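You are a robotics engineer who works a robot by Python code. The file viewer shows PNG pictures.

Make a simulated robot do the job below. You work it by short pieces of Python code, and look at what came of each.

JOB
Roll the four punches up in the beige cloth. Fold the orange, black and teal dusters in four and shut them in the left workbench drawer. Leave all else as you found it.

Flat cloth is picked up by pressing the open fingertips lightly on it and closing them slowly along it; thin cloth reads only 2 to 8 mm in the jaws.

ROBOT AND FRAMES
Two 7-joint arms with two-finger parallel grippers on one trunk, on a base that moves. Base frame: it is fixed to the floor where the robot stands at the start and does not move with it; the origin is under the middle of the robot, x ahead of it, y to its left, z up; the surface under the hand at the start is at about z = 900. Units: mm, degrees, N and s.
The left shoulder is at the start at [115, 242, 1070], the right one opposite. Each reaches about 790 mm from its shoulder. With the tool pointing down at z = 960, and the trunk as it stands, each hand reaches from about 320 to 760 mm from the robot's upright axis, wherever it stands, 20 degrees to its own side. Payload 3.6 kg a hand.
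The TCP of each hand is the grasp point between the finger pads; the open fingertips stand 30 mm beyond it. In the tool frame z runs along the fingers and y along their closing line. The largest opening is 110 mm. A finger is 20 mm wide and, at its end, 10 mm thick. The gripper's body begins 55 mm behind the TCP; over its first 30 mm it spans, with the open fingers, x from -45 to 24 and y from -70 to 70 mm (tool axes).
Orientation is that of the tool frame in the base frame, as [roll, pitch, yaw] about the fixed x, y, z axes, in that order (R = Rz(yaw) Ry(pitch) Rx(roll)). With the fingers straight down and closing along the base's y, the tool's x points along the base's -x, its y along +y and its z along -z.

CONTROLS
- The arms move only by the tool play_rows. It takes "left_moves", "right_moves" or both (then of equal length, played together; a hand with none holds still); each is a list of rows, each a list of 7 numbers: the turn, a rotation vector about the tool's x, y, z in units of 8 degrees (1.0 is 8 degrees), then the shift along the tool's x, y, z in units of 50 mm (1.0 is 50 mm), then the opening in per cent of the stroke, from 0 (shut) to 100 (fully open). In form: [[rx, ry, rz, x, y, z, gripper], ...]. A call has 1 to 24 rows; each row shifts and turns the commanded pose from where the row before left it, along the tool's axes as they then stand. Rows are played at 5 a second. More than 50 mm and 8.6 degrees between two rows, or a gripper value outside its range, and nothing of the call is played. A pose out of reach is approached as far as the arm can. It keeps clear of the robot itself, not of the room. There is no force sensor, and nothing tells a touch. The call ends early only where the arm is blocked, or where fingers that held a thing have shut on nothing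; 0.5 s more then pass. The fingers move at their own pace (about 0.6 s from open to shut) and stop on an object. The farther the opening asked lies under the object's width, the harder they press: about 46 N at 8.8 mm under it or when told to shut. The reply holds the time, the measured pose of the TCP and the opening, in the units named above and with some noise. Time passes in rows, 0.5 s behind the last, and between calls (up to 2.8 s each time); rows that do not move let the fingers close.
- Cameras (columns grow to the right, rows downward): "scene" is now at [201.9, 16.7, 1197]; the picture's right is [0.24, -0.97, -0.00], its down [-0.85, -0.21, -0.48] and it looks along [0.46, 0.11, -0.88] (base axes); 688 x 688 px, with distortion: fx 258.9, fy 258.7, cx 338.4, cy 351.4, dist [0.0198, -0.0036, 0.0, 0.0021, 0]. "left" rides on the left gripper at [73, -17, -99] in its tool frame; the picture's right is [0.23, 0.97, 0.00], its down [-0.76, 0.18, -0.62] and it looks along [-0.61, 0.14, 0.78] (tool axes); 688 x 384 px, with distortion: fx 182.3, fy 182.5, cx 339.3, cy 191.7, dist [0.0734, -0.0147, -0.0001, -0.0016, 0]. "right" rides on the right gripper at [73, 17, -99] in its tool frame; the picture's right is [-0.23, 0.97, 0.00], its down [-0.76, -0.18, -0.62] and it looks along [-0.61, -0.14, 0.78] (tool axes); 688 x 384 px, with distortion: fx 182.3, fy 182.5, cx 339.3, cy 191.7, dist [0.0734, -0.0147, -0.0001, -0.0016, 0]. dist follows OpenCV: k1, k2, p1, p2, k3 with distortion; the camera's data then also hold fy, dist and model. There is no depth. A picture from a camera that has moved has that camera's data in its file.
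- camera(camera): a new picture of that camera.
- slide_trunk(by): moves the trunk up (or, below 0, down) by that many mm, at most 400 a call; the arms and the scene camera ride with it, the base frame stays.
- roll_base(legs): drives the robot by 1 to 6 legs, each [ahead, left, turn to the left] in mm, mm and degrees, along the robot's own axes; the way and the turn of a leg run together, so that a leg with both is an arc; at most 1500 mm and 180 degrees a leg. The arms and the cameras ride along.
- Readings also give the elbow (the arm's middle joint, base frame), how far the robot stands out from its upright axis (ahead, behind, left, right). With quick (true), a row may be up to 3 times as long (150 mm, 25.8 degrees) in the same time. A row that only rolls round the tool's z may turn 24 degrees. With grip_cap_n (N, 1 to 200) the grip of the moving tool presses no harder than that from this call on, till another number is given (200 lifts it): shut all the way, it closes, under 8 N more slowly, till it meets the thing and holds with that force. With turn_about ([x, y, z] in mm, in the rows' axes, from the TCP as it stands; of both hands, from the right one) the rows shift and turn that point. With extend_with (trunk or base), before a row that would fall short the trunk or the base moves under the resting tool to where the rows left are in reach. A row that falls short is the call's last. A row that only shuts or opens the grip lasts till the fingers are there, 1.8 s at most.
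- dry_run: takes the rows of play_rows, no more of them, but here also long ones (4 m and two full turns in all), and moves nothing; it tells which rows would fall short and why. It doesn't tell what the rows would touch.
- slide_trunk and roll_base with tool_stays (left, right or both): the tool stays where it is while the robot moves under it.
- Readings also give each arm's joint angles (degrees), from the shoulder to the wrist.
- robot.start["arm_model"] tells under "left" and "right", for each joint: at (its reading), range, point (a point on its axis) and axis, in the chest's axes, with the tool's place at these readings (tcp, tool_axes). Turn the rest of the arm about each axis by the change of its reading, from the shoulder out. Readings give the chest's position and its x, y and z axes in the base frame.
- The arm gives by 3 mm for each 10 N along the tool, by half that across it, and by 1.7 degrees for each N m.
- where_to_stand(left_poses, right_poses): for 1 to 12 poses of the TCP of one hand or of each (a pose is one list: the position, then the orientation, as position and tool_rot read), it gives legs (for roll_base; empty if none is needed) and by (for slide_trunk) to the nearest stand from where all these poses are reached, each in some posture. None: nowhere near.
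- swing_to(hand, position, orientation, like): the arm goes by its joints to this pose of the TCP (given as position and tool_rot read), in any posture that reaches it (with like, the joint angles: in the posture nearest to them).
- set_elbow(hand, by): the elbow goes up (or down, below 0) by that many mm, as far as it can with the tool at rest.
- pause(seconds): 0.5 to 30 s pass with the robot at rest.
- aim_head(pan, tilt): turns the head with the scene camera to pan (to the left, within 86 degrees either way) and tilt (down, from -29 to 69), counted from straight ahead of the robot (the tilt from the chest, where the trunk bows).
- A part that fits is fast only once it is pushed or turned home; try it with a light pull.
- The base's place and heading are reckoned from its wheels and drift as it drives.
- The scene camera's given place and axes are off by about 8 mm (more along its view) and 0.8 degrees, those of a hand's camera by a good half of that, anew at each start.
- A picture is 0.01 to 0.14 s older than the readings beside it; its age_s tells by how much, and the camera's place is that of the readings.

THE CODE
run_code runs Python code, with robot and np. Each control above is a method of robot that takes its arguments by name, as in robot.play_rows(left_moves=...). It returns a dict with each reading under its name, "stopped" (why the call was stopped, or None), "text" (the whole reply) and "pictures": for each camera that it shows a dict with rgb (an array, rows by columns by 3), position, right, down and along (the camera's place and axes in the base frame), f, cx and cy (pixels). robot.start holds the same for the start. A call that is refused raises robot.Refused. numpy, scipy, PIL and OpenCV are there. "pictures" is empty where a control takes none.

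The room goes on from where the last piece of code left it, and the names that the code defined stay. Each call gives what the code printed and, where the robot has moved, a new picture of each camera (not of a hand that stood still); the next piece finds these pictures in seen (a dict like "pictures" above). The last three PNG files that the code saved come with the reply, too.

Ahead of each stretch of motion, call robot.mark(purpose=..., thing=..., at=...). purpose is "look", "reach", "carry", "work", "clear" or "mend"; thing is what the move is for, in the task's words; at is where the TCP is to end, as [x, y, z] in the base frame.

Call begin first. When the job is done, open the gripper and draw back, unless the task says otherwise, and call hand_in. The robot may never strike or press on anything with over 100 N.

Request:
begin()

```text
The code runs in /workdir/runs/start0.
t: 0.0
left_position: [439.1, 297.2, 1016.0]
left_tool_rot: [179.9, -0.1, -179.4]
left_gripper_width: 110.0
left_joint angles: [154.7, 61.6, -121.9, 118.9, 151.1, -111.2, 87.9]
left_elbow: [238.1, 504.0, 1188.9]
right_position: [436.5, -141.4, 995.7]
right_tool_rot: [-179.7, -0.2, 179.6]
right_gripper_width: 110.0
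right_joint angles: [133.5, 39.0, -99.5, 118.7, -100.5, 106.2, -136.0]
right_elbow: [347.2, -416.1, 1187.9]
trunk travel left (down, up): [-188.0, 575.0]
robot x, y, heading: [-4.7, 1.0, 0.3]
stands out: [500.0, 270.0, 580.0, 480.0]
chest position: [96.3, 0.2, 1074.6]
chest axes: [[0.9639, 0.0, -0.2661], [0.0, 1.0, -0.0001], [0.2661, 0.0001, 0.9639]]
head pan, tilt: [13.7, 61.4]
at 0 s; pictures: scene, right, left
```

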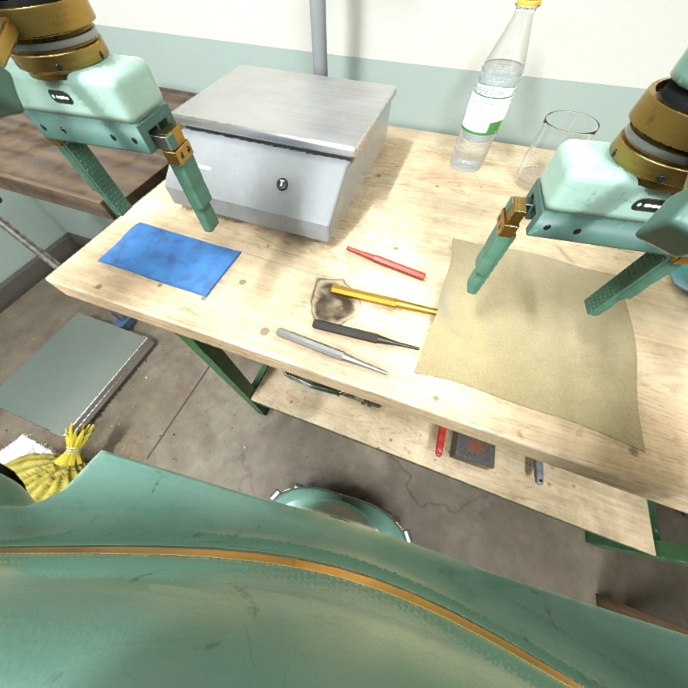

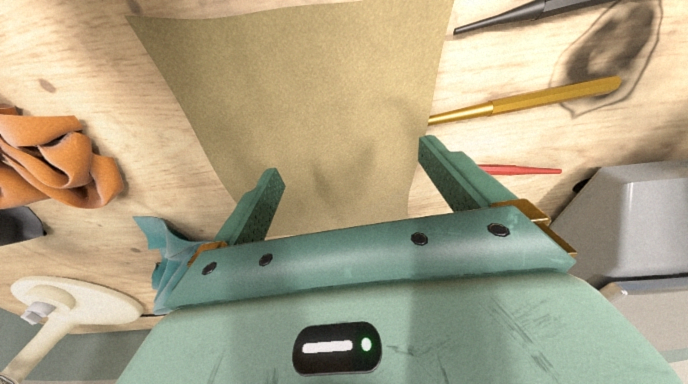

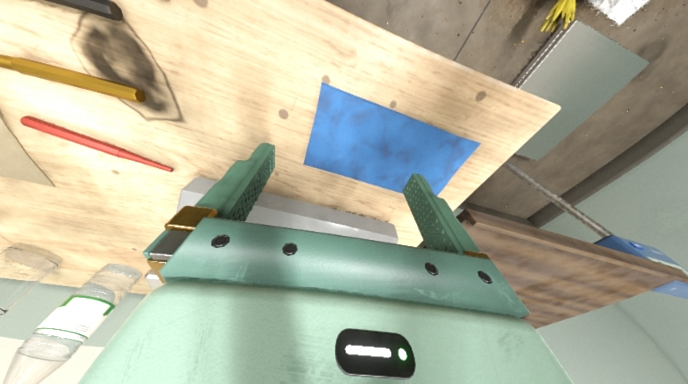

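```python
import numpy as np, cv2, json
from PIL import Image
print(robot.start.keys())
for k,v in robot.start['pictures'].items():
    print(k,{a:(b if a!='rgb' else b.shape) for a,b in v.items()})
print(json.dumps(robot.start['arm_model'])[:3000])
S0=robot.start['pictures']
def save(p,name,scale=1,crop=None):
    im=p['rgb'] if isinstance(p,dict) else p
    if crop is not None:
        x0,y0,x1,y1=crop; im=im[y0:y1,x0:x1]
    if scale!=1: im=cv2.resize(im,None,fx=scale,fy=scale,interpolation=cv2.INTER_CUBIC)
    Image.fromarray(im).save(name)
robot.mark(purpose="look",thing="dusters and workbench drawers",at=[436.5,-141.4,995.7])
r=robot.aim_head(pan=-40,tilt=50)
print(r['text'])
```

```text
dict_keys(['stopped', 'text', 't', 'left_position', 'left_tool_rot', 'left_gripper_width', 'left_joint angles', 'left_elbow', 'right_position', 'right_tool_rot', 'right_gripper_width', 'right_joint angles', 'right_elbow', 'trunk travel left (down, up)', 'robot x, y, heading', 'stands out', 'chest position', 'chest axes', 'head pan, tilt', 'pictures', 'arm_model'])
scene {'position': array([ 201.9,   16.7, 1197. ]), 'right': array([ 2.370e-01, -9.715e-01, -1.000e-04]), 'down': array([-0.8532, -0.2081, -0.4783]), 'along': array([ 0.4646,  0.1134, -0.8782]), 'f': 258.9, 'cx': 338.4, 'cy': 351.4, 'fy': 258.7, 'dist': array([ 0.0198, -0.0036,  0.    ,  0.0021,  0.    ]), 'model': 'radial', 'age_s': 0.077, 'rgb': (688, 688, 3)}
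right {'position': array([ 363.3, -122.6, 1094.6]), 'right': array([ 0.2327,  0.9725, -0.006 ]), 'down': array([ 0.7624, -0.1786,  0.6219]), 'along': array([ 0.6037, -0.1493, -0.783 ]), 'f': 182.3, 'cx': 339.3, 'cy': 191.7, 'fy': 182.5, 'dist': array([ 0.0734, -0.0147, -0.0001, -0.0016,  0.    ]), 'model': 'radial', 'age_s': 0.096, 'rgb': (384, 688, 3)}
left {'position': array([ 366.1,  279.1, 1114.8]), 'right': array([-0.2372,  0.9714,  0.0026]), 'down': array([0.7605, 0.184 , 0.6227]), 'along': array([ 0.6044,  0.1497, -0.7825]), 'f': 182.3, 'cx': 339.3, 'cy': 191.7, 'fy': 182.5, 'dist': array([ 0.0734, -0.0147, -0.0001, -0.0016,  0.    ]), 'model': 'radial', 'age_s': 0.072, 'rgb': (384, 688, 3)}
{"left": {"at": [154.68, 61.56, -121.93, 118.89, 151.15, -111.2, 87.85], "range": [[-66.0, 170.0], [-23.0, 147.0], [-147.0, 147.0], [2.0, 144.0], [-164.0, 164.0], [-164.0, 164.0], [-172.0, 172.0]], "point": [[19.3, 173.6, 0.1], [19.3, 241.6, 0.2], [38.3, 323.9, 40.5], [106.0, 504.2, 147.6], [177.6, 449.2, 182.0], [295.1, 296.7, 218.2], [309.6, 296.8, 165.2]], "axis": [[0.0, -1.0, -0.0001], [-0.9042, 0.0, 0.4271], [-0.2034, -0.8793, -0.4307], [0.5688, 0.2519, -0.7829], [-0.5995, 0.7787, -0.185], [-0.9665, -0.0417, 0.2531], [-0.2649, -0.0018, 0.9643]], "slides": [false, false, false, false, false, false, false], "tcp": [345.4, 297.0, 35.0], "tool_axes": [[-0.9642, -0.0096, -0.2649], [-0.0097, 1.0, -0.0008], [0.2649, 0.0018, -0.9643]]}, "right": {"at": [133.54, 38.98, -99.51, 118.66, -100.49, 106.24, -136.03], "range": [[-66.0, 170.0], [-23.0, 147.0], [-147.0, 147.0], [2.0, 144.0], [-164.0, 164.0], [-164.0, 164.0], [-172.0, 172.0]], "point": [[19.3, -173.7, 0.1], [19.3, -241.8, 0.1], [72.0, -300.7, 50.3], [211.4, -415.7, 176.3], [254.4, -331.3, 195.5], [298.3, -140.4, 198.1], [312.8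, -140.7, 145.0]], "axis": [[0.0, -1.0, -0.0001], [0.6893, 0.0001, -0.7245], [0.5632, -0.6291, 0.5358], [-0.6045, 0.1284, 0.7862], [0.2242, 0.9745, 0.0133], [-0.4435, 0.6241, -0.6433], [0.2633, -0.0059, -0.9647]], "slides": [false, false, false, false, false, false, false], "tcp": [348.3, -141.5, 14.8], "tool_axes": [[-0.9647, 0.0063, -0.2633], [0.0076, 1.0, -0.004], [0.2633, -0.0059, -0.9647]]}}
t: 1.6
left_position: [438.8, 297.1, 1016.4]
left_tool_rot: [179.9, -0.1, -179.5]
left_gripper_width: 110.0
left_joint angles: [154.8, 61.5, -121.9, 118.9, 151.3, -111.3, 87.9]
left_elbow: [238.1, 504.0, 1188.9]
right_position: [436.8, -141.3, 995.8]
right_tool_rot: [-179.6, -0.2, 179.6]
right_gripper_width: 110.0
right_joint angles: [133.5, 38.9, -99.5, 118.6, -100.5, 106.3, -136.1]
right_elbow: [347.0, -415.0, 1188.1]
trunk travel left (down, up): [-188.0, 575.0]
robot x, y, heading: [-4.7, 1.0, 0.3]
stands out: [500.0, 270.0, 580.0, 480.0]
chest position: [96.3, 0.2, 1074.6]
chest axes: [[0.9639, 0.0, -0.2661], [0.0, 1.0, -0.0001], [0.2661, 0.0001, 0.9639]]
head pan, tilt: [-39.9, 49.9]
at 2 s; pictures: scene
```

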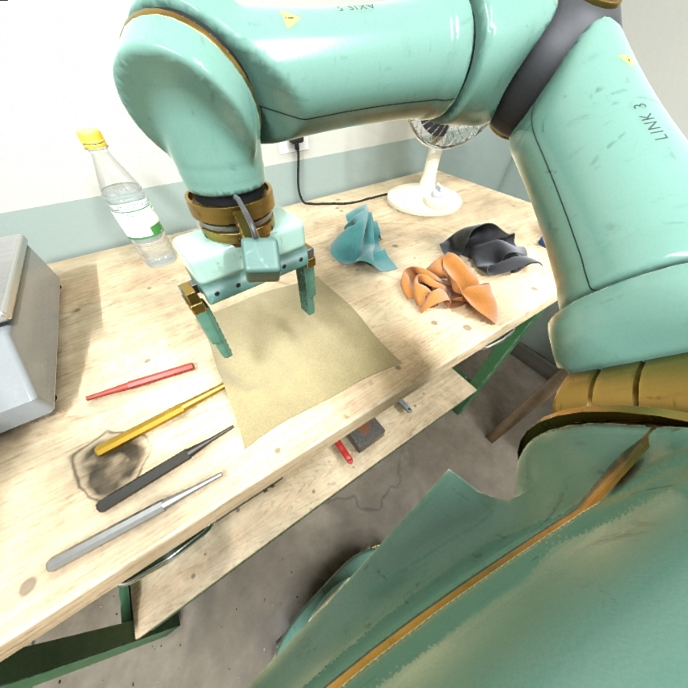

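```python
from scipy.spatial.transform import Rotation as Rot
def K(p): return np.array([[p['f'],0,p['cx']],[0,p.get('fy',p['f']),p['cy']],[0,0,1.]])
def ray(p,u,v):
    n=cv2.undistortPoints(np.array([[[u,v]]],float),K(p),np.array(p['dist'],float),criteria=(3,50,1e-9)) if False else cv2.undistortPointsIter(np.array([[[u,v]]],float),K(p),np.array(p['dist'],float),None,None,(3,60,1e-10))
    x,y=n[0,0]
    d=x*np.array(p['right'])+y*np.array(p['down'])+np.array(p['along'])
    return np.array(p['position'],float),d/np.linalg.norm(d)
def hit(p,u,v,z=900):
    o,d=ray(p,u,v); return o+d*(z-o[2])/d[2]
def proj(p,P):
    P=np.atleast_2d(np.array(P,float))-np.array(p['position'])
    c=np.stack([P@np.array(p['right']),P@np.array(p['down']),P@np.array(p['along'])],1)
    x=c[:,0]/c[:,2]; y=c[:,1]/c[:,2]; k1,k2,p1,p2,k3=p['dist']
    r2=x*x+y*y; s=1+k1*r2+k2*r2*r2+k3*r2**3
    xd=x*s+2*p1*x*y+p2*(r2+2*x*x); yd=y*s+p1*(r2+2*y*y)+2*p2*x*y
    uv=np.stack([p['f']*xd+p['cx'],p.get('fy',p['f'])*yd+p['cy']],1)
    uv[(c[:,2]<=0)|(r2>6.5)]=-1e4
    return uv
def tri(*obs):
    A=np.zeros((3,3));b=np.zeros(3);rs=[]
    for p,u,v in obs:
        o,d=ray(p,u,v);M=np.eye(3)-np.outer(d,d);A+=M;b+=M@o;rs.append((o,M))
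    X=np.linalg.solve(A,b)
    return X.round(1),[round(float(np.linalg.norm(M@(X-o))),1) for o,M in rs]
def ortho(p,xr,yr,z=900,s=2.0,name=None,grid=50):
    # top view: up = +x, left = +y
    xs=np.arange(xr[1],xr[0],-1/s); ys=np.arange(yr[1],yr[0],-1/s)
    X,Y=np.meshgrid(xs,ys,indexing='ij')
    uv=proj(p,np.stack([X.ravel(),Y.ravel(),np.full(X.size,z)],1)).astype(np.float32)
    im=cv2.remap(p['rgb'],uv[:,0].reshape(X.shape),uv[:,1].reshape(X.shape),cv2.INTER_CUBIC)
    raw=im.copy()
    if grid:
        ov=im.copy()
        for x in range(int(np.ceil(xr[0]/grid))*grid,int(xr[1])+1,grid):
            r_=int((xr[1]-x)*s); cv2.line(ov,(0,r_),(im.shape[1],r_),(255,0,255),1)
        for y in range(int(np.ceil(yr[0]/grid))*grid,int(yr[1])+1,grid):
            c_=int((yr[1]-y)*s); cv2.line(ov,(c_,0),(c_,im.shape[0]),(255,0,255),1)
        im=cv2.addWeighted(ov,0.3,im,0.7,0)
        for x in range(int(np.ceil(xr[0]/grid))*grid,int(xr[1])+1,grid):
            cv2.putText(im,str(x),(2,int((xr[1]-x)*s)-2),0,0.42,(200,0,200),1,cv2.LINE_AA)
        for y in range(int(np.ceil(yr[0]/grid))*grid,int(yr[1])+1,grid):
            cv2.putText(im,str(y),(int((yr[1]-y)*s)+2,12),0,0.42,(200,0,200),1,cv2.LINE_AA)
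    if name: Image.fromarray(im).save(name)
    return raw
S1=seen['scene']
sc=S0['scene'];R0=S0['right'];L0=S0['left']
print('cloth corners')
print(tri((sc,417,372),(S1,245,447),))
print(tri((sc,643,450),(S1,400,364),(R0,127,15)))
print('red tip',tri((sc,347,249),(S1,87,398),(R0,561,171),(L0,172,169)))
print('black tip',tri((sc,419,349),(S1,233,427),(R0,455,31)))
print('blue', tri((sc,206,296),(L0,323,83)),tri((sc,99,260),(L0,480,143)),tri((sc,241,252),(L0,304,162)))
print('table corner', tri((sc,47,279),(L0,560,105)))
ortho(sc,(250,850),(-400,520),900,1.3,'a.png')
ortho(S1,(250,950),(-1000,200),900,1.1,'b.png')
save(S1,'c.png',4,(310,170,570,360))
```

```text
cloth corners
(array([341.1, -41.3, 927.4]), [1.2, 1.2])
(array([ 316.6, -271.2,  908.8]), [4.1, 0.4, 4.2])
red tip (array([546.9,  93.3, 901.5]), [6.7, 5.2, 7.7, 5.5])
black tip (array([378.3, -42.2, 916.2]), [1.2, 1.6, 0.5])
blue (array([402.8, 270. , 897.2]), [2.3, 2.3]) (array([419.2, 454. , 911.1]), [4.3, 4.3]) (array([503.1, 260.4, 893.1]), [4.5, 4.5])
table corner (array([367.8, 498.9, 912.4]), [3.2, 3.2])
at 2 s; pictures: a.png, b.png, c.png
```

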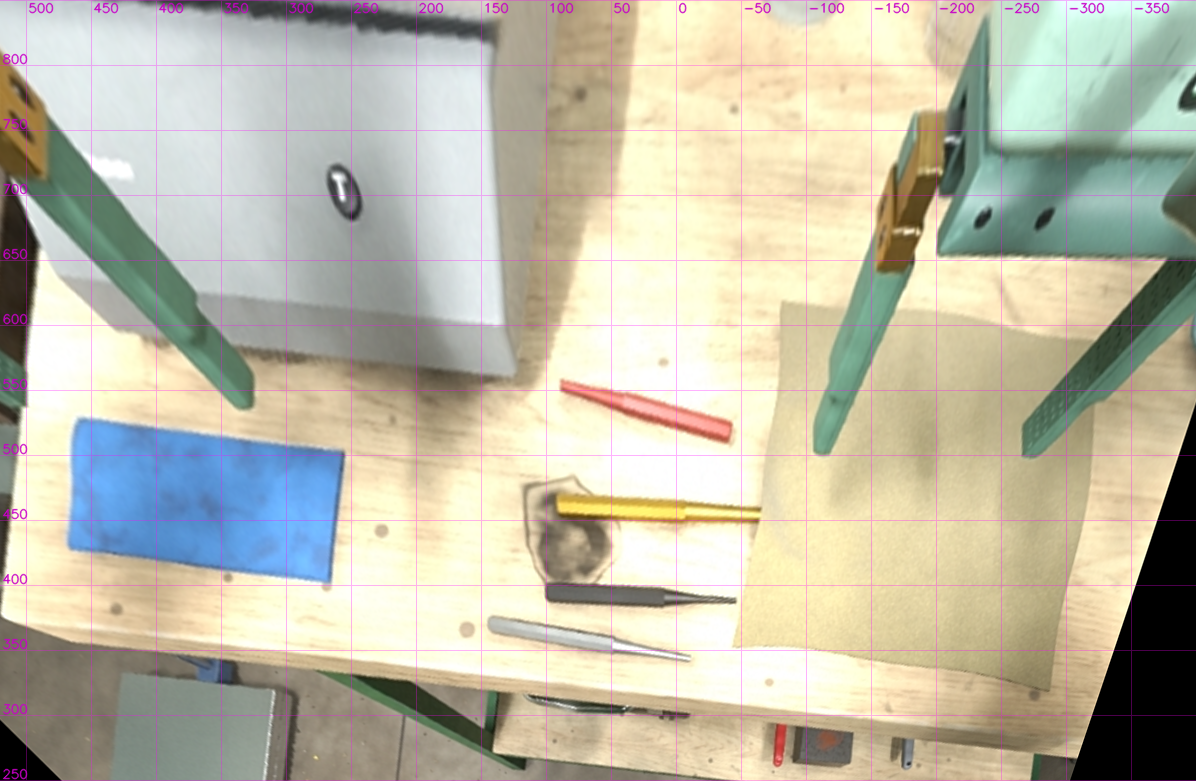

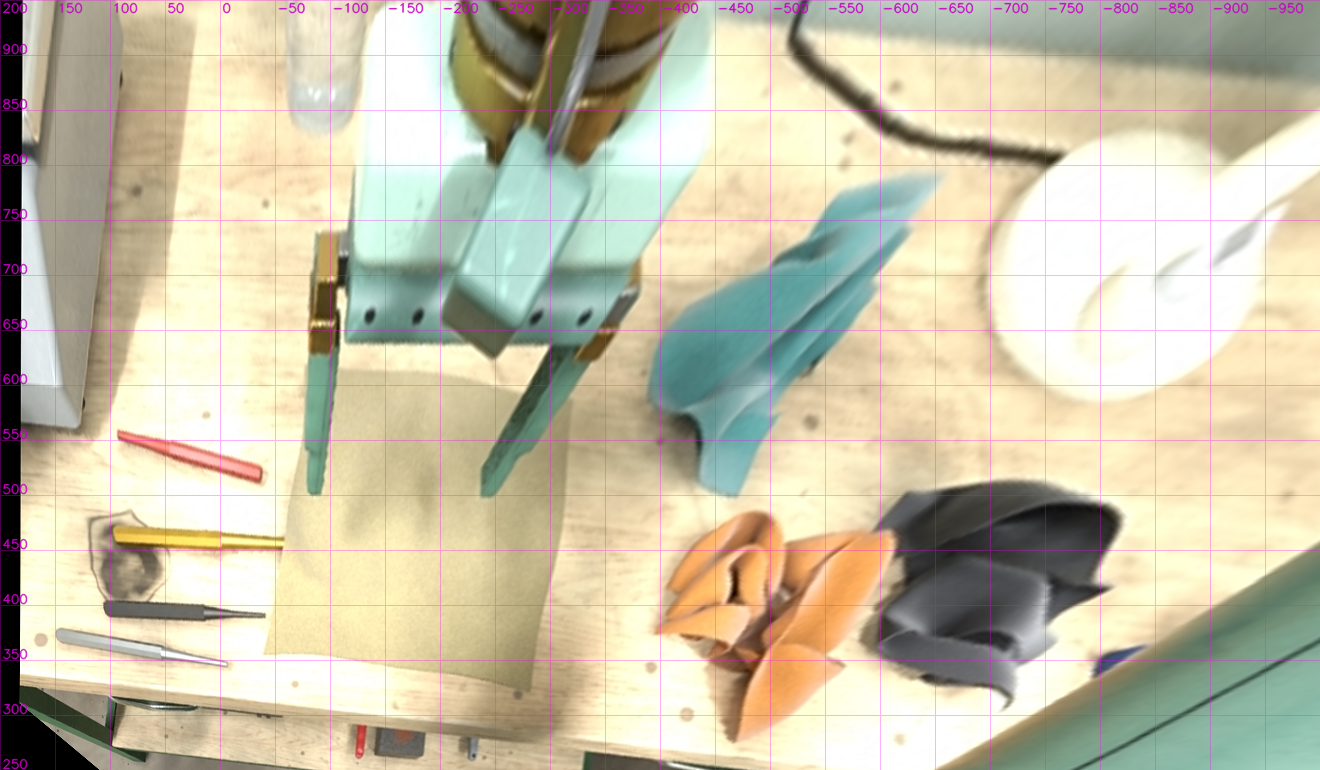

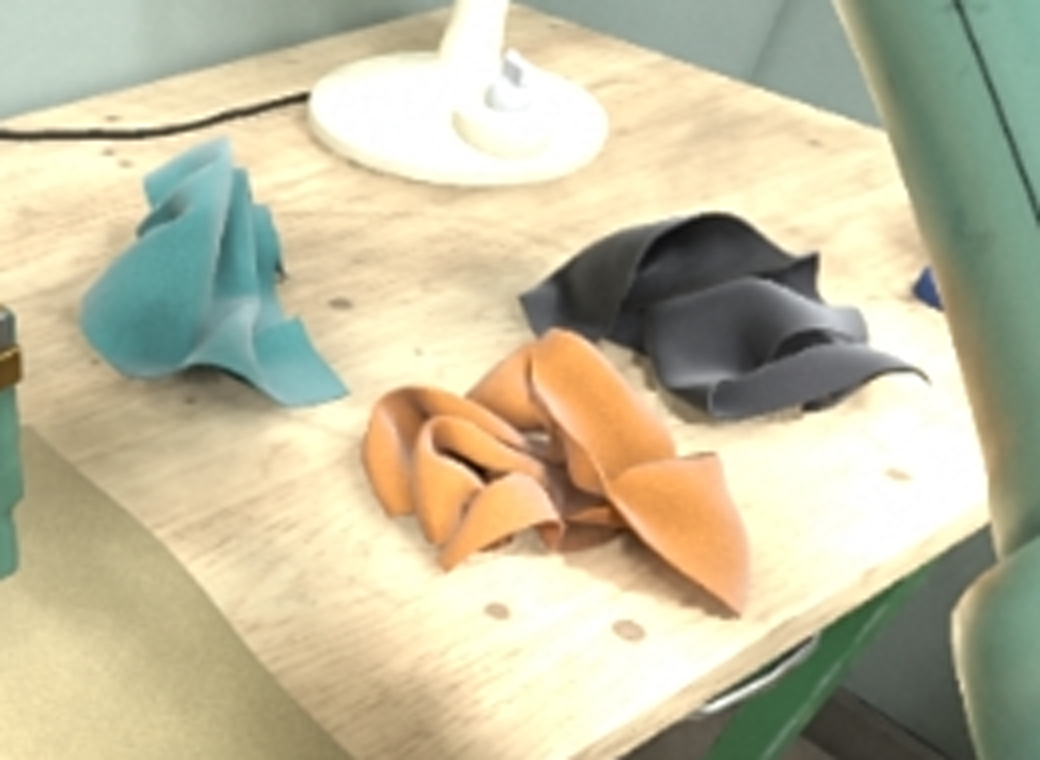

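```python
save(sc,'a.png',5,(250,230,480,430))
save(S1,'b.png',4,(30,330,310,620))
save(R0,'c.png',2)
```

```text
at 2 s; pictures: a.png, b.png, c.png
```

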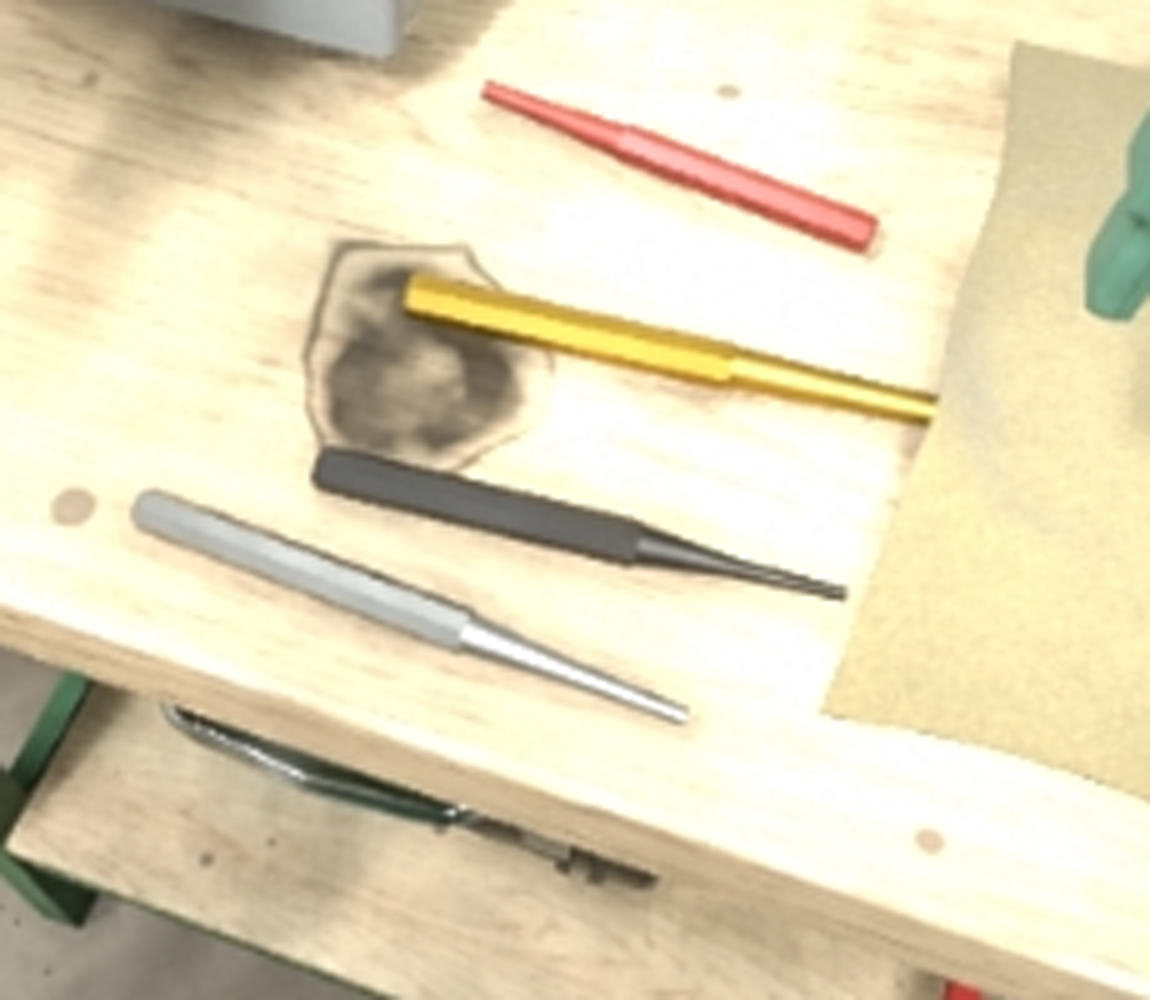

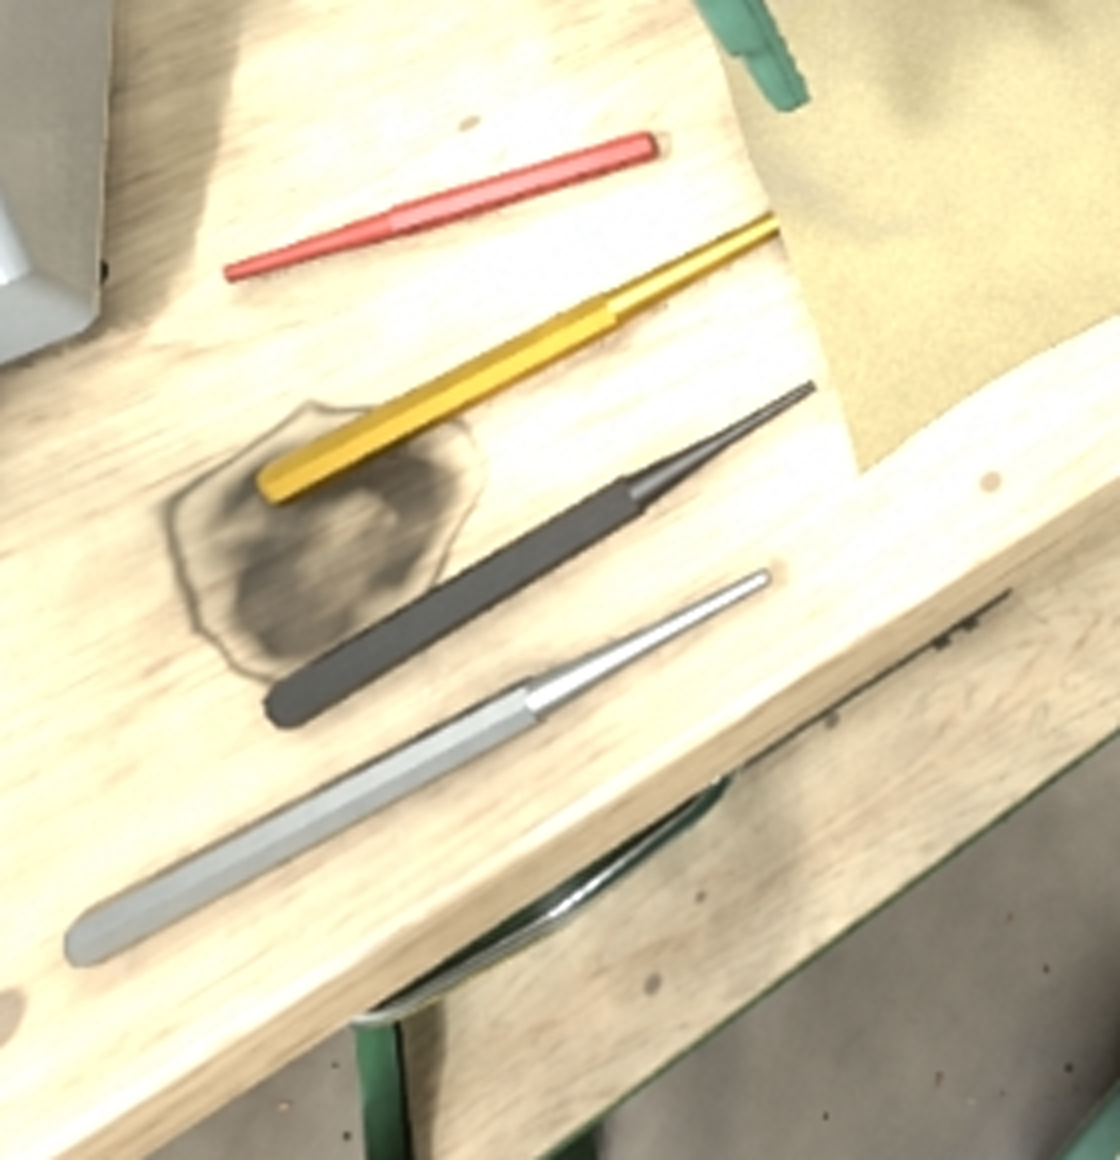

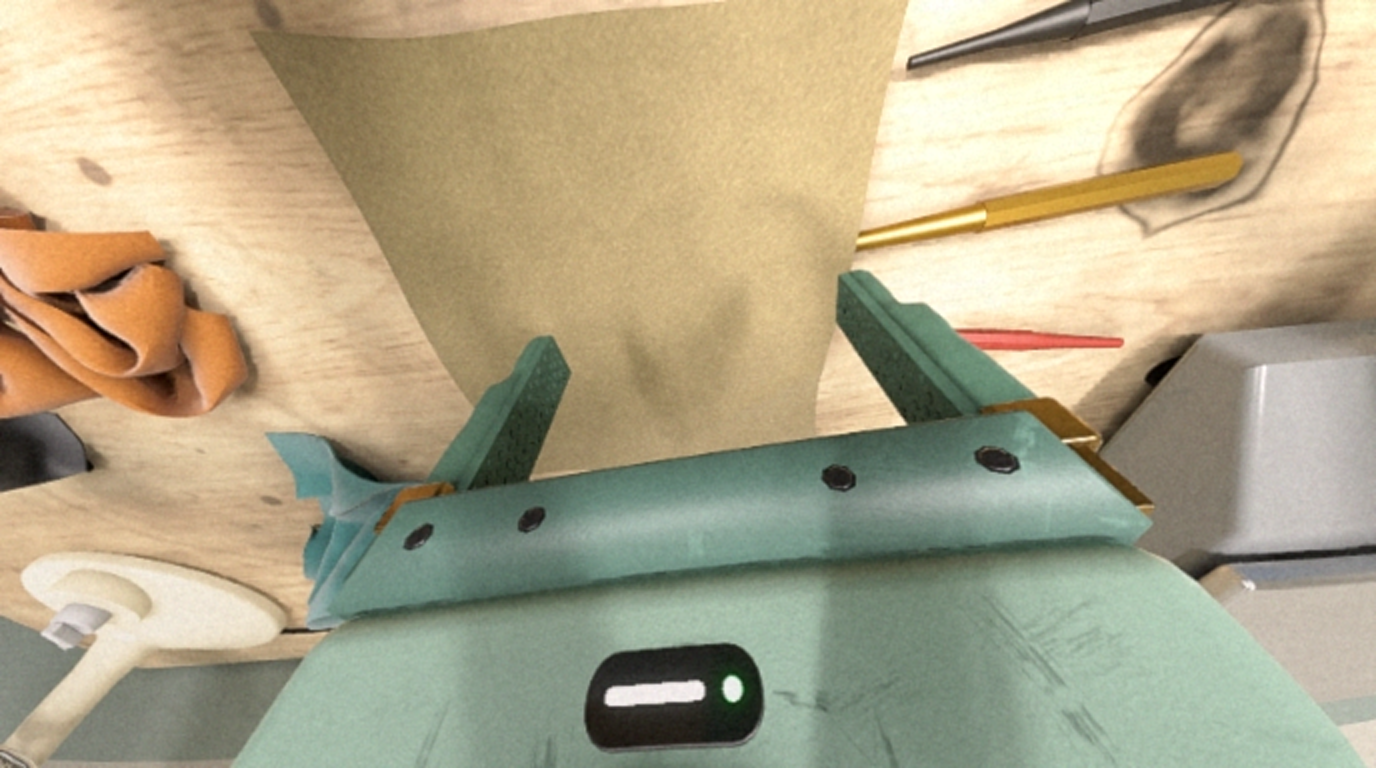

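```python
def RM(rpy): return Rot.from_euler('xyz',rpy,degrees=True).as_matrix()
def pose(rd,h): return np.array(rd[h+'_position'],float),RM(rd[h+'_tool_rot'])
def tips(rd,h):
    p,R=pose(rd,h); w=rd[h+'_gripper_width']/2; out=[]
    for s in(1,-1):
        for (x,y) in[(10,w),(10,w+10),(-10,w+10),(-10,w)]:
            out.append(p+R@np.array([x,s*y,30]))
    return np.array(out)
def overlay(p,pts,sc_=6,crop=None):
    x0,y0,x1,y1=crop
    im=cv2.resize(p['rgb'][y0:y1,x0:x1],None,fx=sc_,fy=sc_,interpolation=cv2.INTER_CUBIC)
    for u,v in proj(p,pts):
        cv2.circle(im,(int((u+.5-x0)*sc_),int((v+.5-y0)*sc_)),3,(255,0,0),-1)
    return im
st=robot.start
a=overlay(R0,tips(st,'right'),6,(240,110,480,210)); b=overlay(L0,tips(st,'left'),6,(230,120,470,220))
Image.fromarray(np.vstack([a,b])).save('a.png')
a=overlay(sc,tips(st,'right'),6,(440,250,640,330)); b=overlay(sc,tips(st,'left'),6,(70,170,270,250)); c=overlay(S1,tips(r,'right'),6,(170,290,370,370))
Image.fromarray(np.vstack([a,b,c])).save('b.png')
```

```text
at 2 s; pictures: a.png, b.png
```

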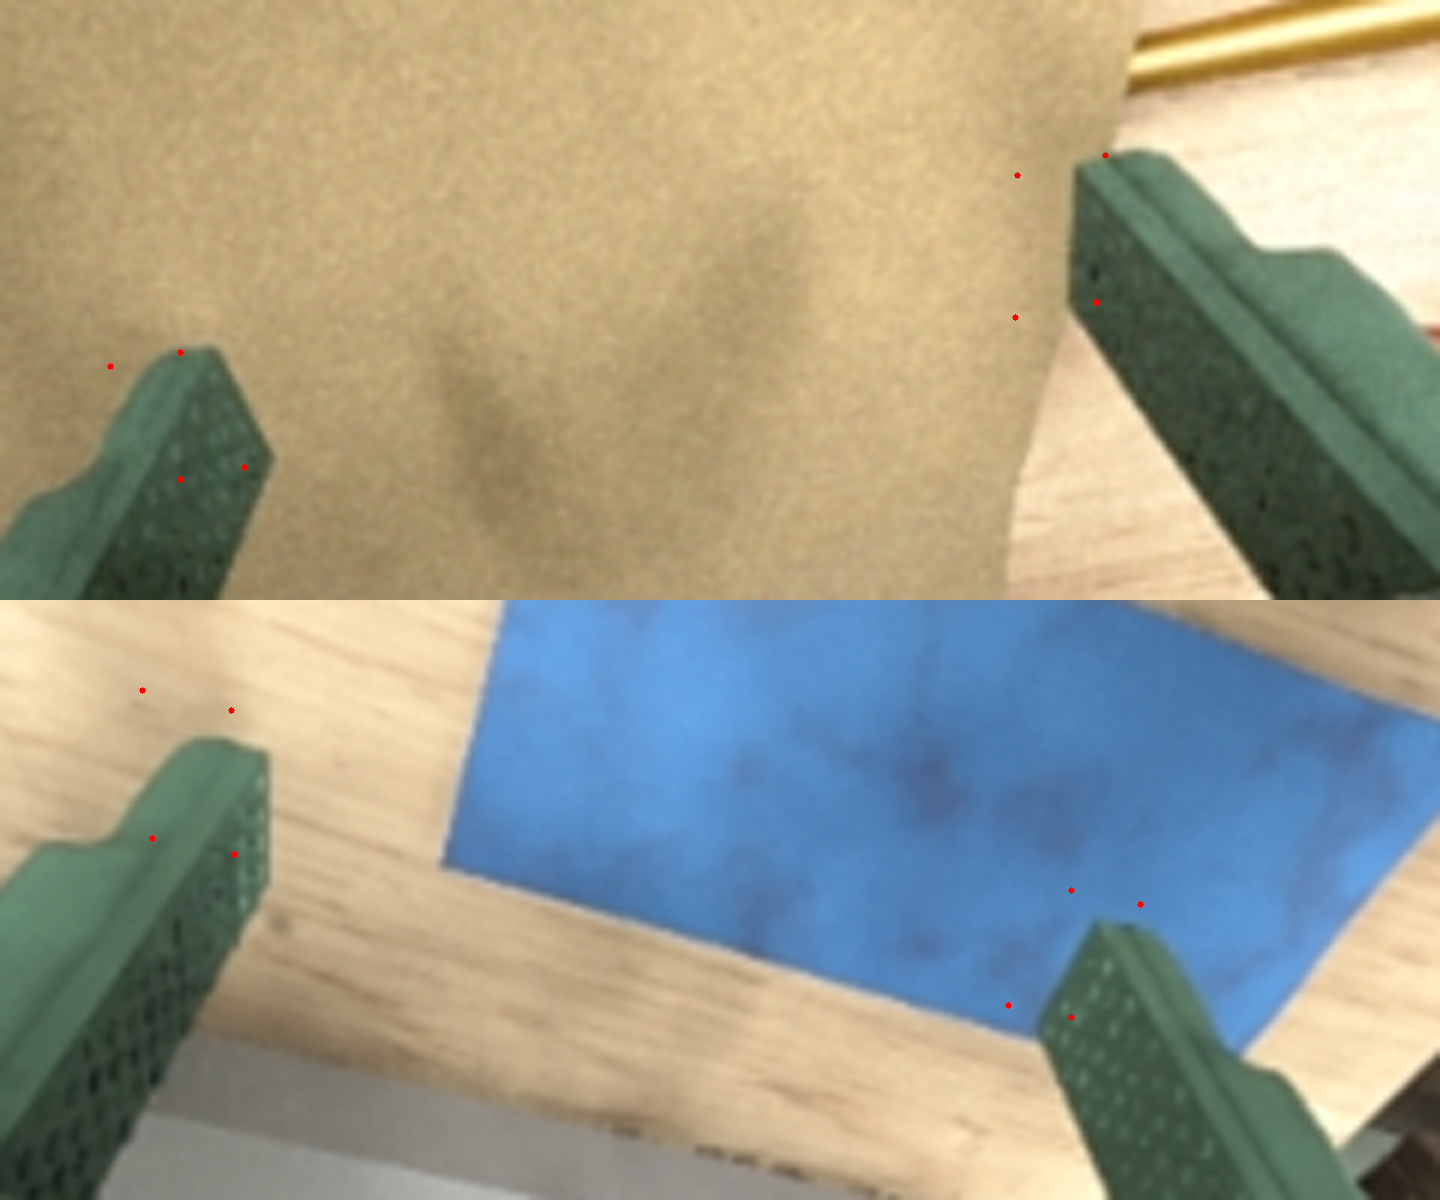

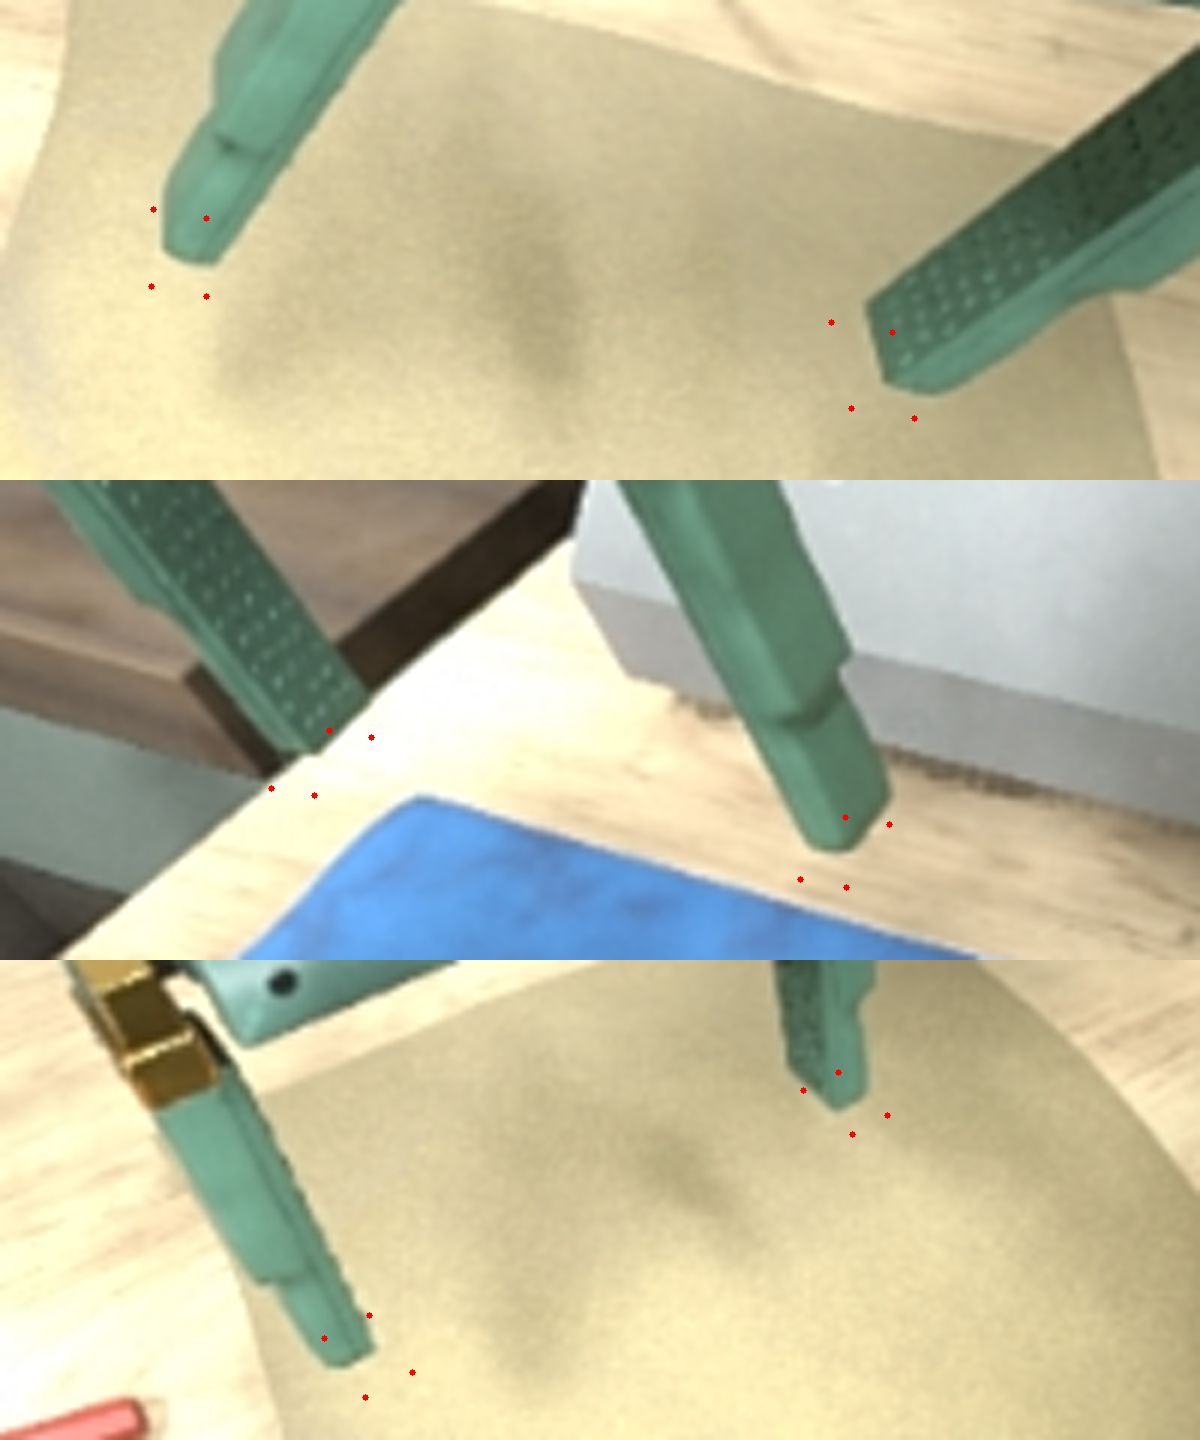

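```python
from scipy.optimize import least_squares
CAL={'scene':np.zeros(6),'left':np.zeros(6),'right':np.zeros(6)}
def fix(p,name,c=None):
    c=CAL[name] if c is None else c
    M=np.stack([p['right'],p['down'],p['along']],1)
    U,_,Vt=np.linalg.svd(M);M=U@Vt
    q=dict(p); q['position']=np.array(p['position'])+M@c[:3]
    M2=M@Rot.from_rotvec(np.radians(c[3:])).as_matrix()
    q['right'],q['down'],q['along']=M2.T
    return q
def tp(rd,h,x,s):
    p,R=pose(rd,h); return p+R@np.array([x,s*rd[h+'_gripper_width']/2,30])
known=[(R0,'right',tp(st,'right',10,1),(419,137),'r'),(R0,'right',tp(st,'right',-10,1),(417.8,160.3),'r'),(R0,'right',tp(st,'right',10,-1),(275.3,167.5),'r'),(R0,'right',tp(st,'right',-10,-1),(285,185.8),'r'),
(L0,'left',tp(st,'left',10,-1),(274.2,145.3),'l'),(L0,'left',tp(st,'left',-10,-1),(274.5,167),'l'),(L0,'left',tp(st,'left',10,1),(412.8,172.8),'l'),(L0,'left',tp(st,'left',-10,1),(402.3,190.8),'l'),
(sc,'scene',tp(st,'right',10,1),(475.3,293.3),'r'),(sc,'scene',tp(st,'right',10,-1),(587,313.2),'r'),(sc,'scene',tp(st,'right',-10,-1),(584,300),'r'),
(sc,'scene',tp(st,'left',10,1),(122.8,215),'l'),(sc,'scene',tp(st,'left',-10,1),(131.5,205.7),'l'),(sc,'scene',tp(st,'left',10,-1),(204.2,230.3),'l'),
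(S1,'scene',tp(r,'right',10,1),(232,354.8),'r'),(S1,'scene',tp(r,'right',10,-1),(308.7,314.5),'r'),(S1,'scene',tp(r,'right',-10,-1),(300.8,307),'r')]
# table points: (obs list, height above table)
pts=[([(sc,'scene',263.9,330.9),(S1,'scene',28,586)],0),
([(sc,'scene',435.5,397.7),(S1,'scene',277,450)],0),
([(sc,'scene',395.1,247.9),(S1,'scene',147,360.3)],0),
([(sc,'scene',346.6,247.4),(S1,'scene',86,398),(R0,'right',561,170.7),(L0,'left',172.5,169.5)],6),
([(sc,'scene',418.6,348.3),(S1,'scene',233,426),(R0,'right',454,32)],6),
([(sc,'scene',643,450),(S1,'scene',400,364),(R0,'right',125,15.5)],3),
([(sc,'scene',206,296),(L0,'left',323,83)],4),([(sc,'scene',99,260),(L0,'left',480,143)],4),([(sc,'scene',241,252),(L0,'left',304,163)],4),
([(sc,'scene',47,279),(L0,'left',560,105)],0),
([(sc,'scene',331,288.5),(S1,'scene',96,451.5),(R0,'right',620,82),(L0,'left',142,96)],7),
([(sc,'scene',452.7,238),(L0,'left',53,185)],3),
([(S1,'scene',433.8,322.2),(R0,'right',46.5,85)],0),([(S1,'scene',394.5,245.2),(R0,'right',135,249.5)],0),
]
def BA(known,pts,verbose=True):
    X0=np.concatenate([np.zeros(18),np.zeros(6),[900]]+[hit(o[0][0],o[0][2],o[0][3])[:2] for o,h in pts])
    def res(X):
        C={'scene':X[:6],'left':X[6:12],'right':X[12:18]}; off={'l':X[18:21],'r':X[21:24]}; z=X[24]; out=[]
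        def F(p,n):
            q=fix(p,n,C[n])
            if n!='scene': q['position']=q['position']+off[n[0]]
            return q
        for p,n,P,uv,h in known: out+=list((proj(F(p,n),P+off[h])[0]-uv)/0.8)
        for i,(obs,hh) in enumerate(pts):
            P=[X[25+2*i],X[26+2*i],z+hh]
            for p,n,u,v in obs: out+=list((proj(F(p,n),P)[0]-[u,v])/1.0)
        out+=list(X[:3]/6)+list(X[3:6]/.6)+list(X[6:9]/3.5)+list(X[9:12]/.4)+list(X[12:15]/3.5)+list(X[15:18]/.4)+list(X[18:24]/2)
        return np.array(out)
    s=least_squares(res,X0,loss='soft_l1')
    if verbose:
        print(s.x[:24].reshape(4,6).round(2),'z',s.x[24]); print(res(s.x).round(1))
        cov=np.linalg.inv(s.jac.T@s.jac); print('sd z',np.sqrt(cov[24,24]))
    return s.x
X=BA(known,pts)
```

```text
[[ 3.73  1.4   7.4  -0.19 -0.57 -0.67]
 [-0.82 -3.95 -1.49 -0.02 -1.19  0.25]
 [-5.14  0.28  3.51 -0.12 -0.08 -0.29]
 [-0.01 -4.66  0.87  3.86  2.09 -0.22]] z 897.791955801301
[ 0.2 -0.4 -0.   1.3 -0.6 -1.   0.3  0.7  0.2 -0.8  0.2  0.8 -0.  -0.4
 -0.1  0.6  1.   0.6  0.   0.6 -0.3 -1.  -0.7  0.5  0.7  0.   0.  -0.2
  0.8 -0.7 -0.3  0.6 -0.5  0.6  0.5  0.3 -0.3 -0.  -0.2 -0.   0.2 -0.1
  0.3  0.1 -0.2  0.1 -0.   0.1  0.5  0.   0.4  0.3  0.   0.1  0.2 -0.2
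 -0.  -0.9  0.2 -0.3 -0.3 -0.1 -0.1 -1.7 -0.2 -0.2 -0.5 -1.  -0.4 -0.2
 -0.2  0.1 -0.1  0.1 -0.8 -0.5 -0.6 -0.1  0.1  0.4  0.1  0.2 -0.3 -0.4
 -0.2  0.8 -1.7 -0.1  0.6 -0.4 -0.4 -0.  -0.3  0.3  0.7  0.7  0.2  0.2
  1.6  0.1  0.5  0.1  0.6  0.2  1.2 -0.3 -0.9 -1.1 -0.2 -1.1 -0.4 -0.
 -3.   0.6 -1.5  0.1  1.  -0.3 -0.2 -0.7 -0.  -2.3  0.4  1.9  1.  -0.1]
sd z 2.0012384549915594
at 2 s; pictures: none, as the robot has not moved
```

```python
CAL={'scene':X[:6].copy(),'left':X[6:12].copy(),'right':X[12:18].copy()}
ZT=898.
scf=fix(sc,'scene');S1f=fix(S1,'scene')
print('floor thing',hit(S1f,490,442,0),hit(scf,597,603,0),hit(S1f,558,378,0))
print('base front',hit(scf,345,492,250))
print('legs',hit(scf,267,415,0),hit(S1f,458,413,0),hit(scf,587,540,0))
print('edge',[hit(scf,u,v,ZT).round(0) for u,v in[(47,279),(250,351),(480,429),(680,493)]],[hit(S1f,u,v,ZT).round(0) for u,v in[(0,648),(300,457),(545,300)]])
robot.mark(purpose="look",thing="floor to the right of the base",at=[436.5,-141.4,995.7])
r=robot.aim_head(pan=-80,tilt=60)
```

```text
floor thing [ 108.71213359 -894.30437693    0.        ] [ 113.12524044 -898.92546584    0.        ] [   70.48314608 -1511.11863849     0.        ]
base front [209.37909848  -3.2030581  250.        ]
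legs [421.35256481 414.24975419   0.        ] [ 287.27786229 -905.77064985    0.        ] [ 290.97903935 -900.82010728    0.        ]
edge [array([367., 507., 898.]), array([330., 164., 898.]), array([ 303., -120.,  898.]), array([ 289., -302.,  898.])] [array([331., 176., 898.]), array([303., -86., 898.]), array([ 256., -590.,  898.])]
at 3 s; pictures: scene
```

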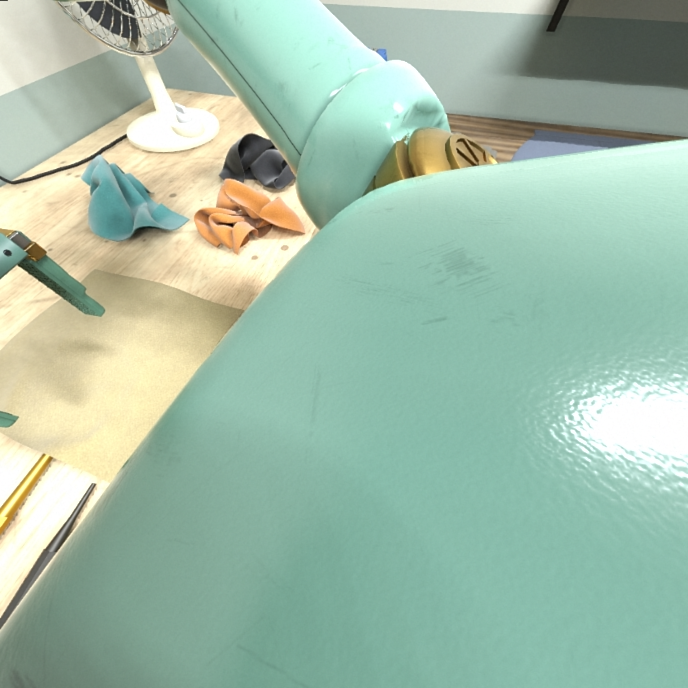

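```python
TH=np.radians(-5.8); OW=np.array([-40.,-130.,0]); RW=Rot.from_euler('z',TH).as_matrix()
def toW(P): return (np.array(P,float)-OW)@RW
def toB(P): return np.array(P,float)@RW.T+OW
def cam(p,name):
    q=fix(p,name); q['position']=toW(q['position'])
    for k in('right','down','along'): q[k]=RW.T@q[k]
    return q
LAST={'rd':r}
def poseW(h,rd=None):
    p,R=pose(rd or LAST['rd'],h); return toW(p),RW.T@R
RD0=np.diag([-1.,1,-1])
def D(yaw=0,tx=0,ty=0):
    "fingers down, turned by yaw; then turned about bench x by tx and bench y by ty (ty>0: hand leans away from the robot)"
    return Rot.from_euler('y',ty,degrees=True).as_matrix()@Rot.from_euler('x',tx,degrees=True).as_matrix()@Rot.from_euler('z',yaw,degrees=True).as_matrix()@RD0
def mark(purpose,thing,atW): robot.mark(purpose=purpose,thing=thing,at=[round(float(v),1) for v in toB(atW)])
def state(rd=None):
    rd=rd or LAST['rd']
    for h in('left','right'):
        p,R=poseW(h,rd); e=Rot.from_matrix(R@RD0.T).as_euler('zxy',degrees=True)
        print(h,p.round(1),'yaw,tx,ty',e.round(1),'w',rd[h+'_gripper_width'],'q',np.round(rd[h+'_joint angles']).astype(int).tolist(),'elb',toW(rd[h+'_elbow']).round(0))
    print('t',rd['t'],'stopped',rd['stopped'],'base',rd['robot x, y, heading'],'chest',toW(rd['chest position']).round(0))
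def baseleg(xW,yW,hW=0):
    x,y,h=LAST['rd']['robot x, y, heading']; T=toB([xW,yW,0]); dh=np.degrees(TH)+hW-h
    a=np.radians(h+dh/2); d=T[:2]-[x,y]
    return [float(d[0]*np.cos(a)+d[1]*np.sin(a)),float(-d[0]*np.sin(a)+d[1]*np.cos(a)),float(dh)]
mark('reach','punches and beige cloth',[444,296,1016])
r=robot.aim_head(pan=8,tilt=56); LAST['rd']=r
r=robot.roll_base(legs=[baseleg(0,0)]); LAST['rd']=r
state()
```

```text
left [ 444.3  292.7 1016.3] yaw,tx,ty [0.2 0.1 0.1] w 110.0 q [155, 62, -122, 119, 151, -111, 88] elb [ 243.  501. 1189.]
right [ 438.6 -146.1  995.7] yaw,tx,ty [-0.7 -0.3  0.2] w 110.0 q [134, 39, -100, 119, -100, 106, -136] elb [ 347. -419. 1188.]
t 6.8 stopped None base [-38.2, -136.2, -6.3] chest [  99.   -2. 1075.]
at 7 s; pictures: scene, right, left
```

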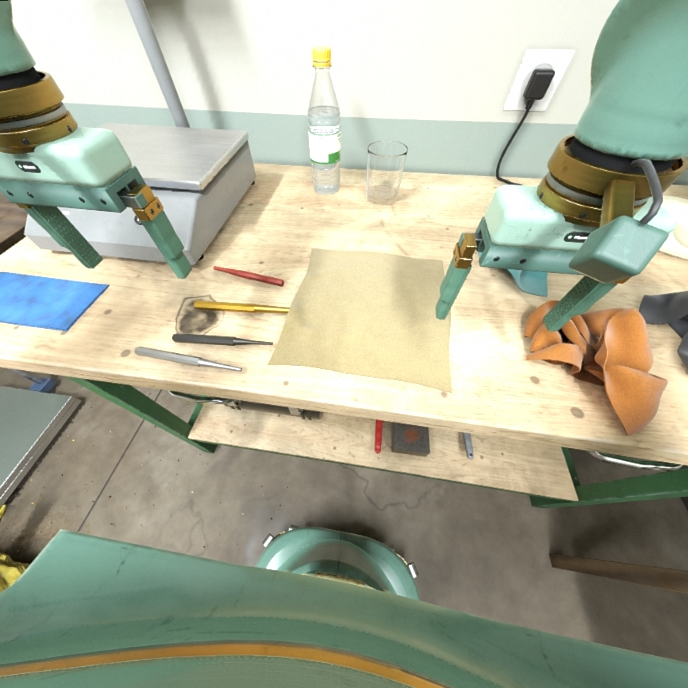

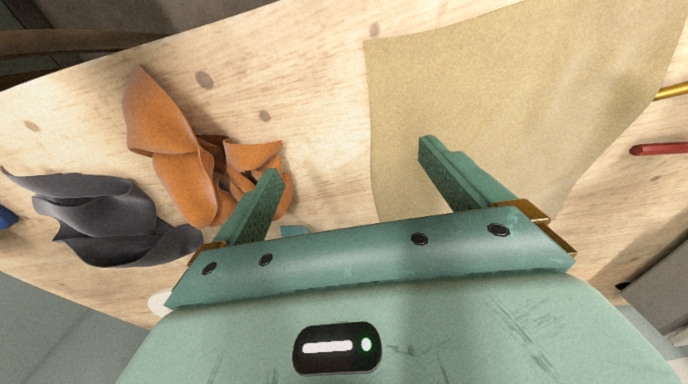

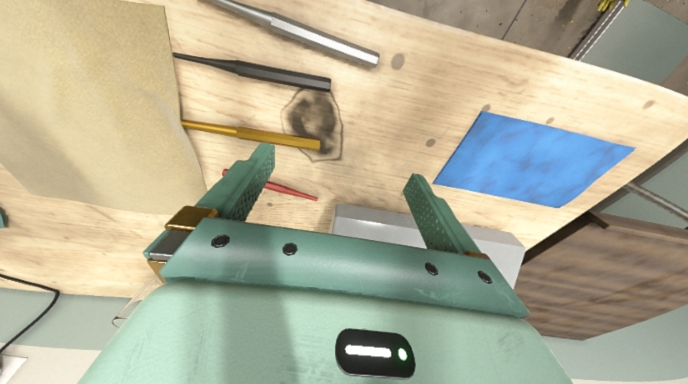

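```python
def grab():
    global CS,CL,CR
    if 'scene' in seen: CS=cam(seen['scene'],'scene')
    if 'left' in seen: CL=cam(seen['left'],'left')
    if 'right' in seen: CR=cam(seen['right'],'right')
def snap(n):
    rr=robot.camera(camera=n); return cam(rr['pictures'][n],n)
grab()
A1=(CS,CL,CR)
ortho(CS,(320,700),(-170,350),ZT+6,2.4,'a.png')
ortho(CL,(320,700),(-170,350),ZT+6,2.4,'b.png')
ortho(CR,(320,700),(-400,200),ZT+3,2.0,'c.png')
```

```text
at 7 s; pictures: a.png, b.png, c.png
```

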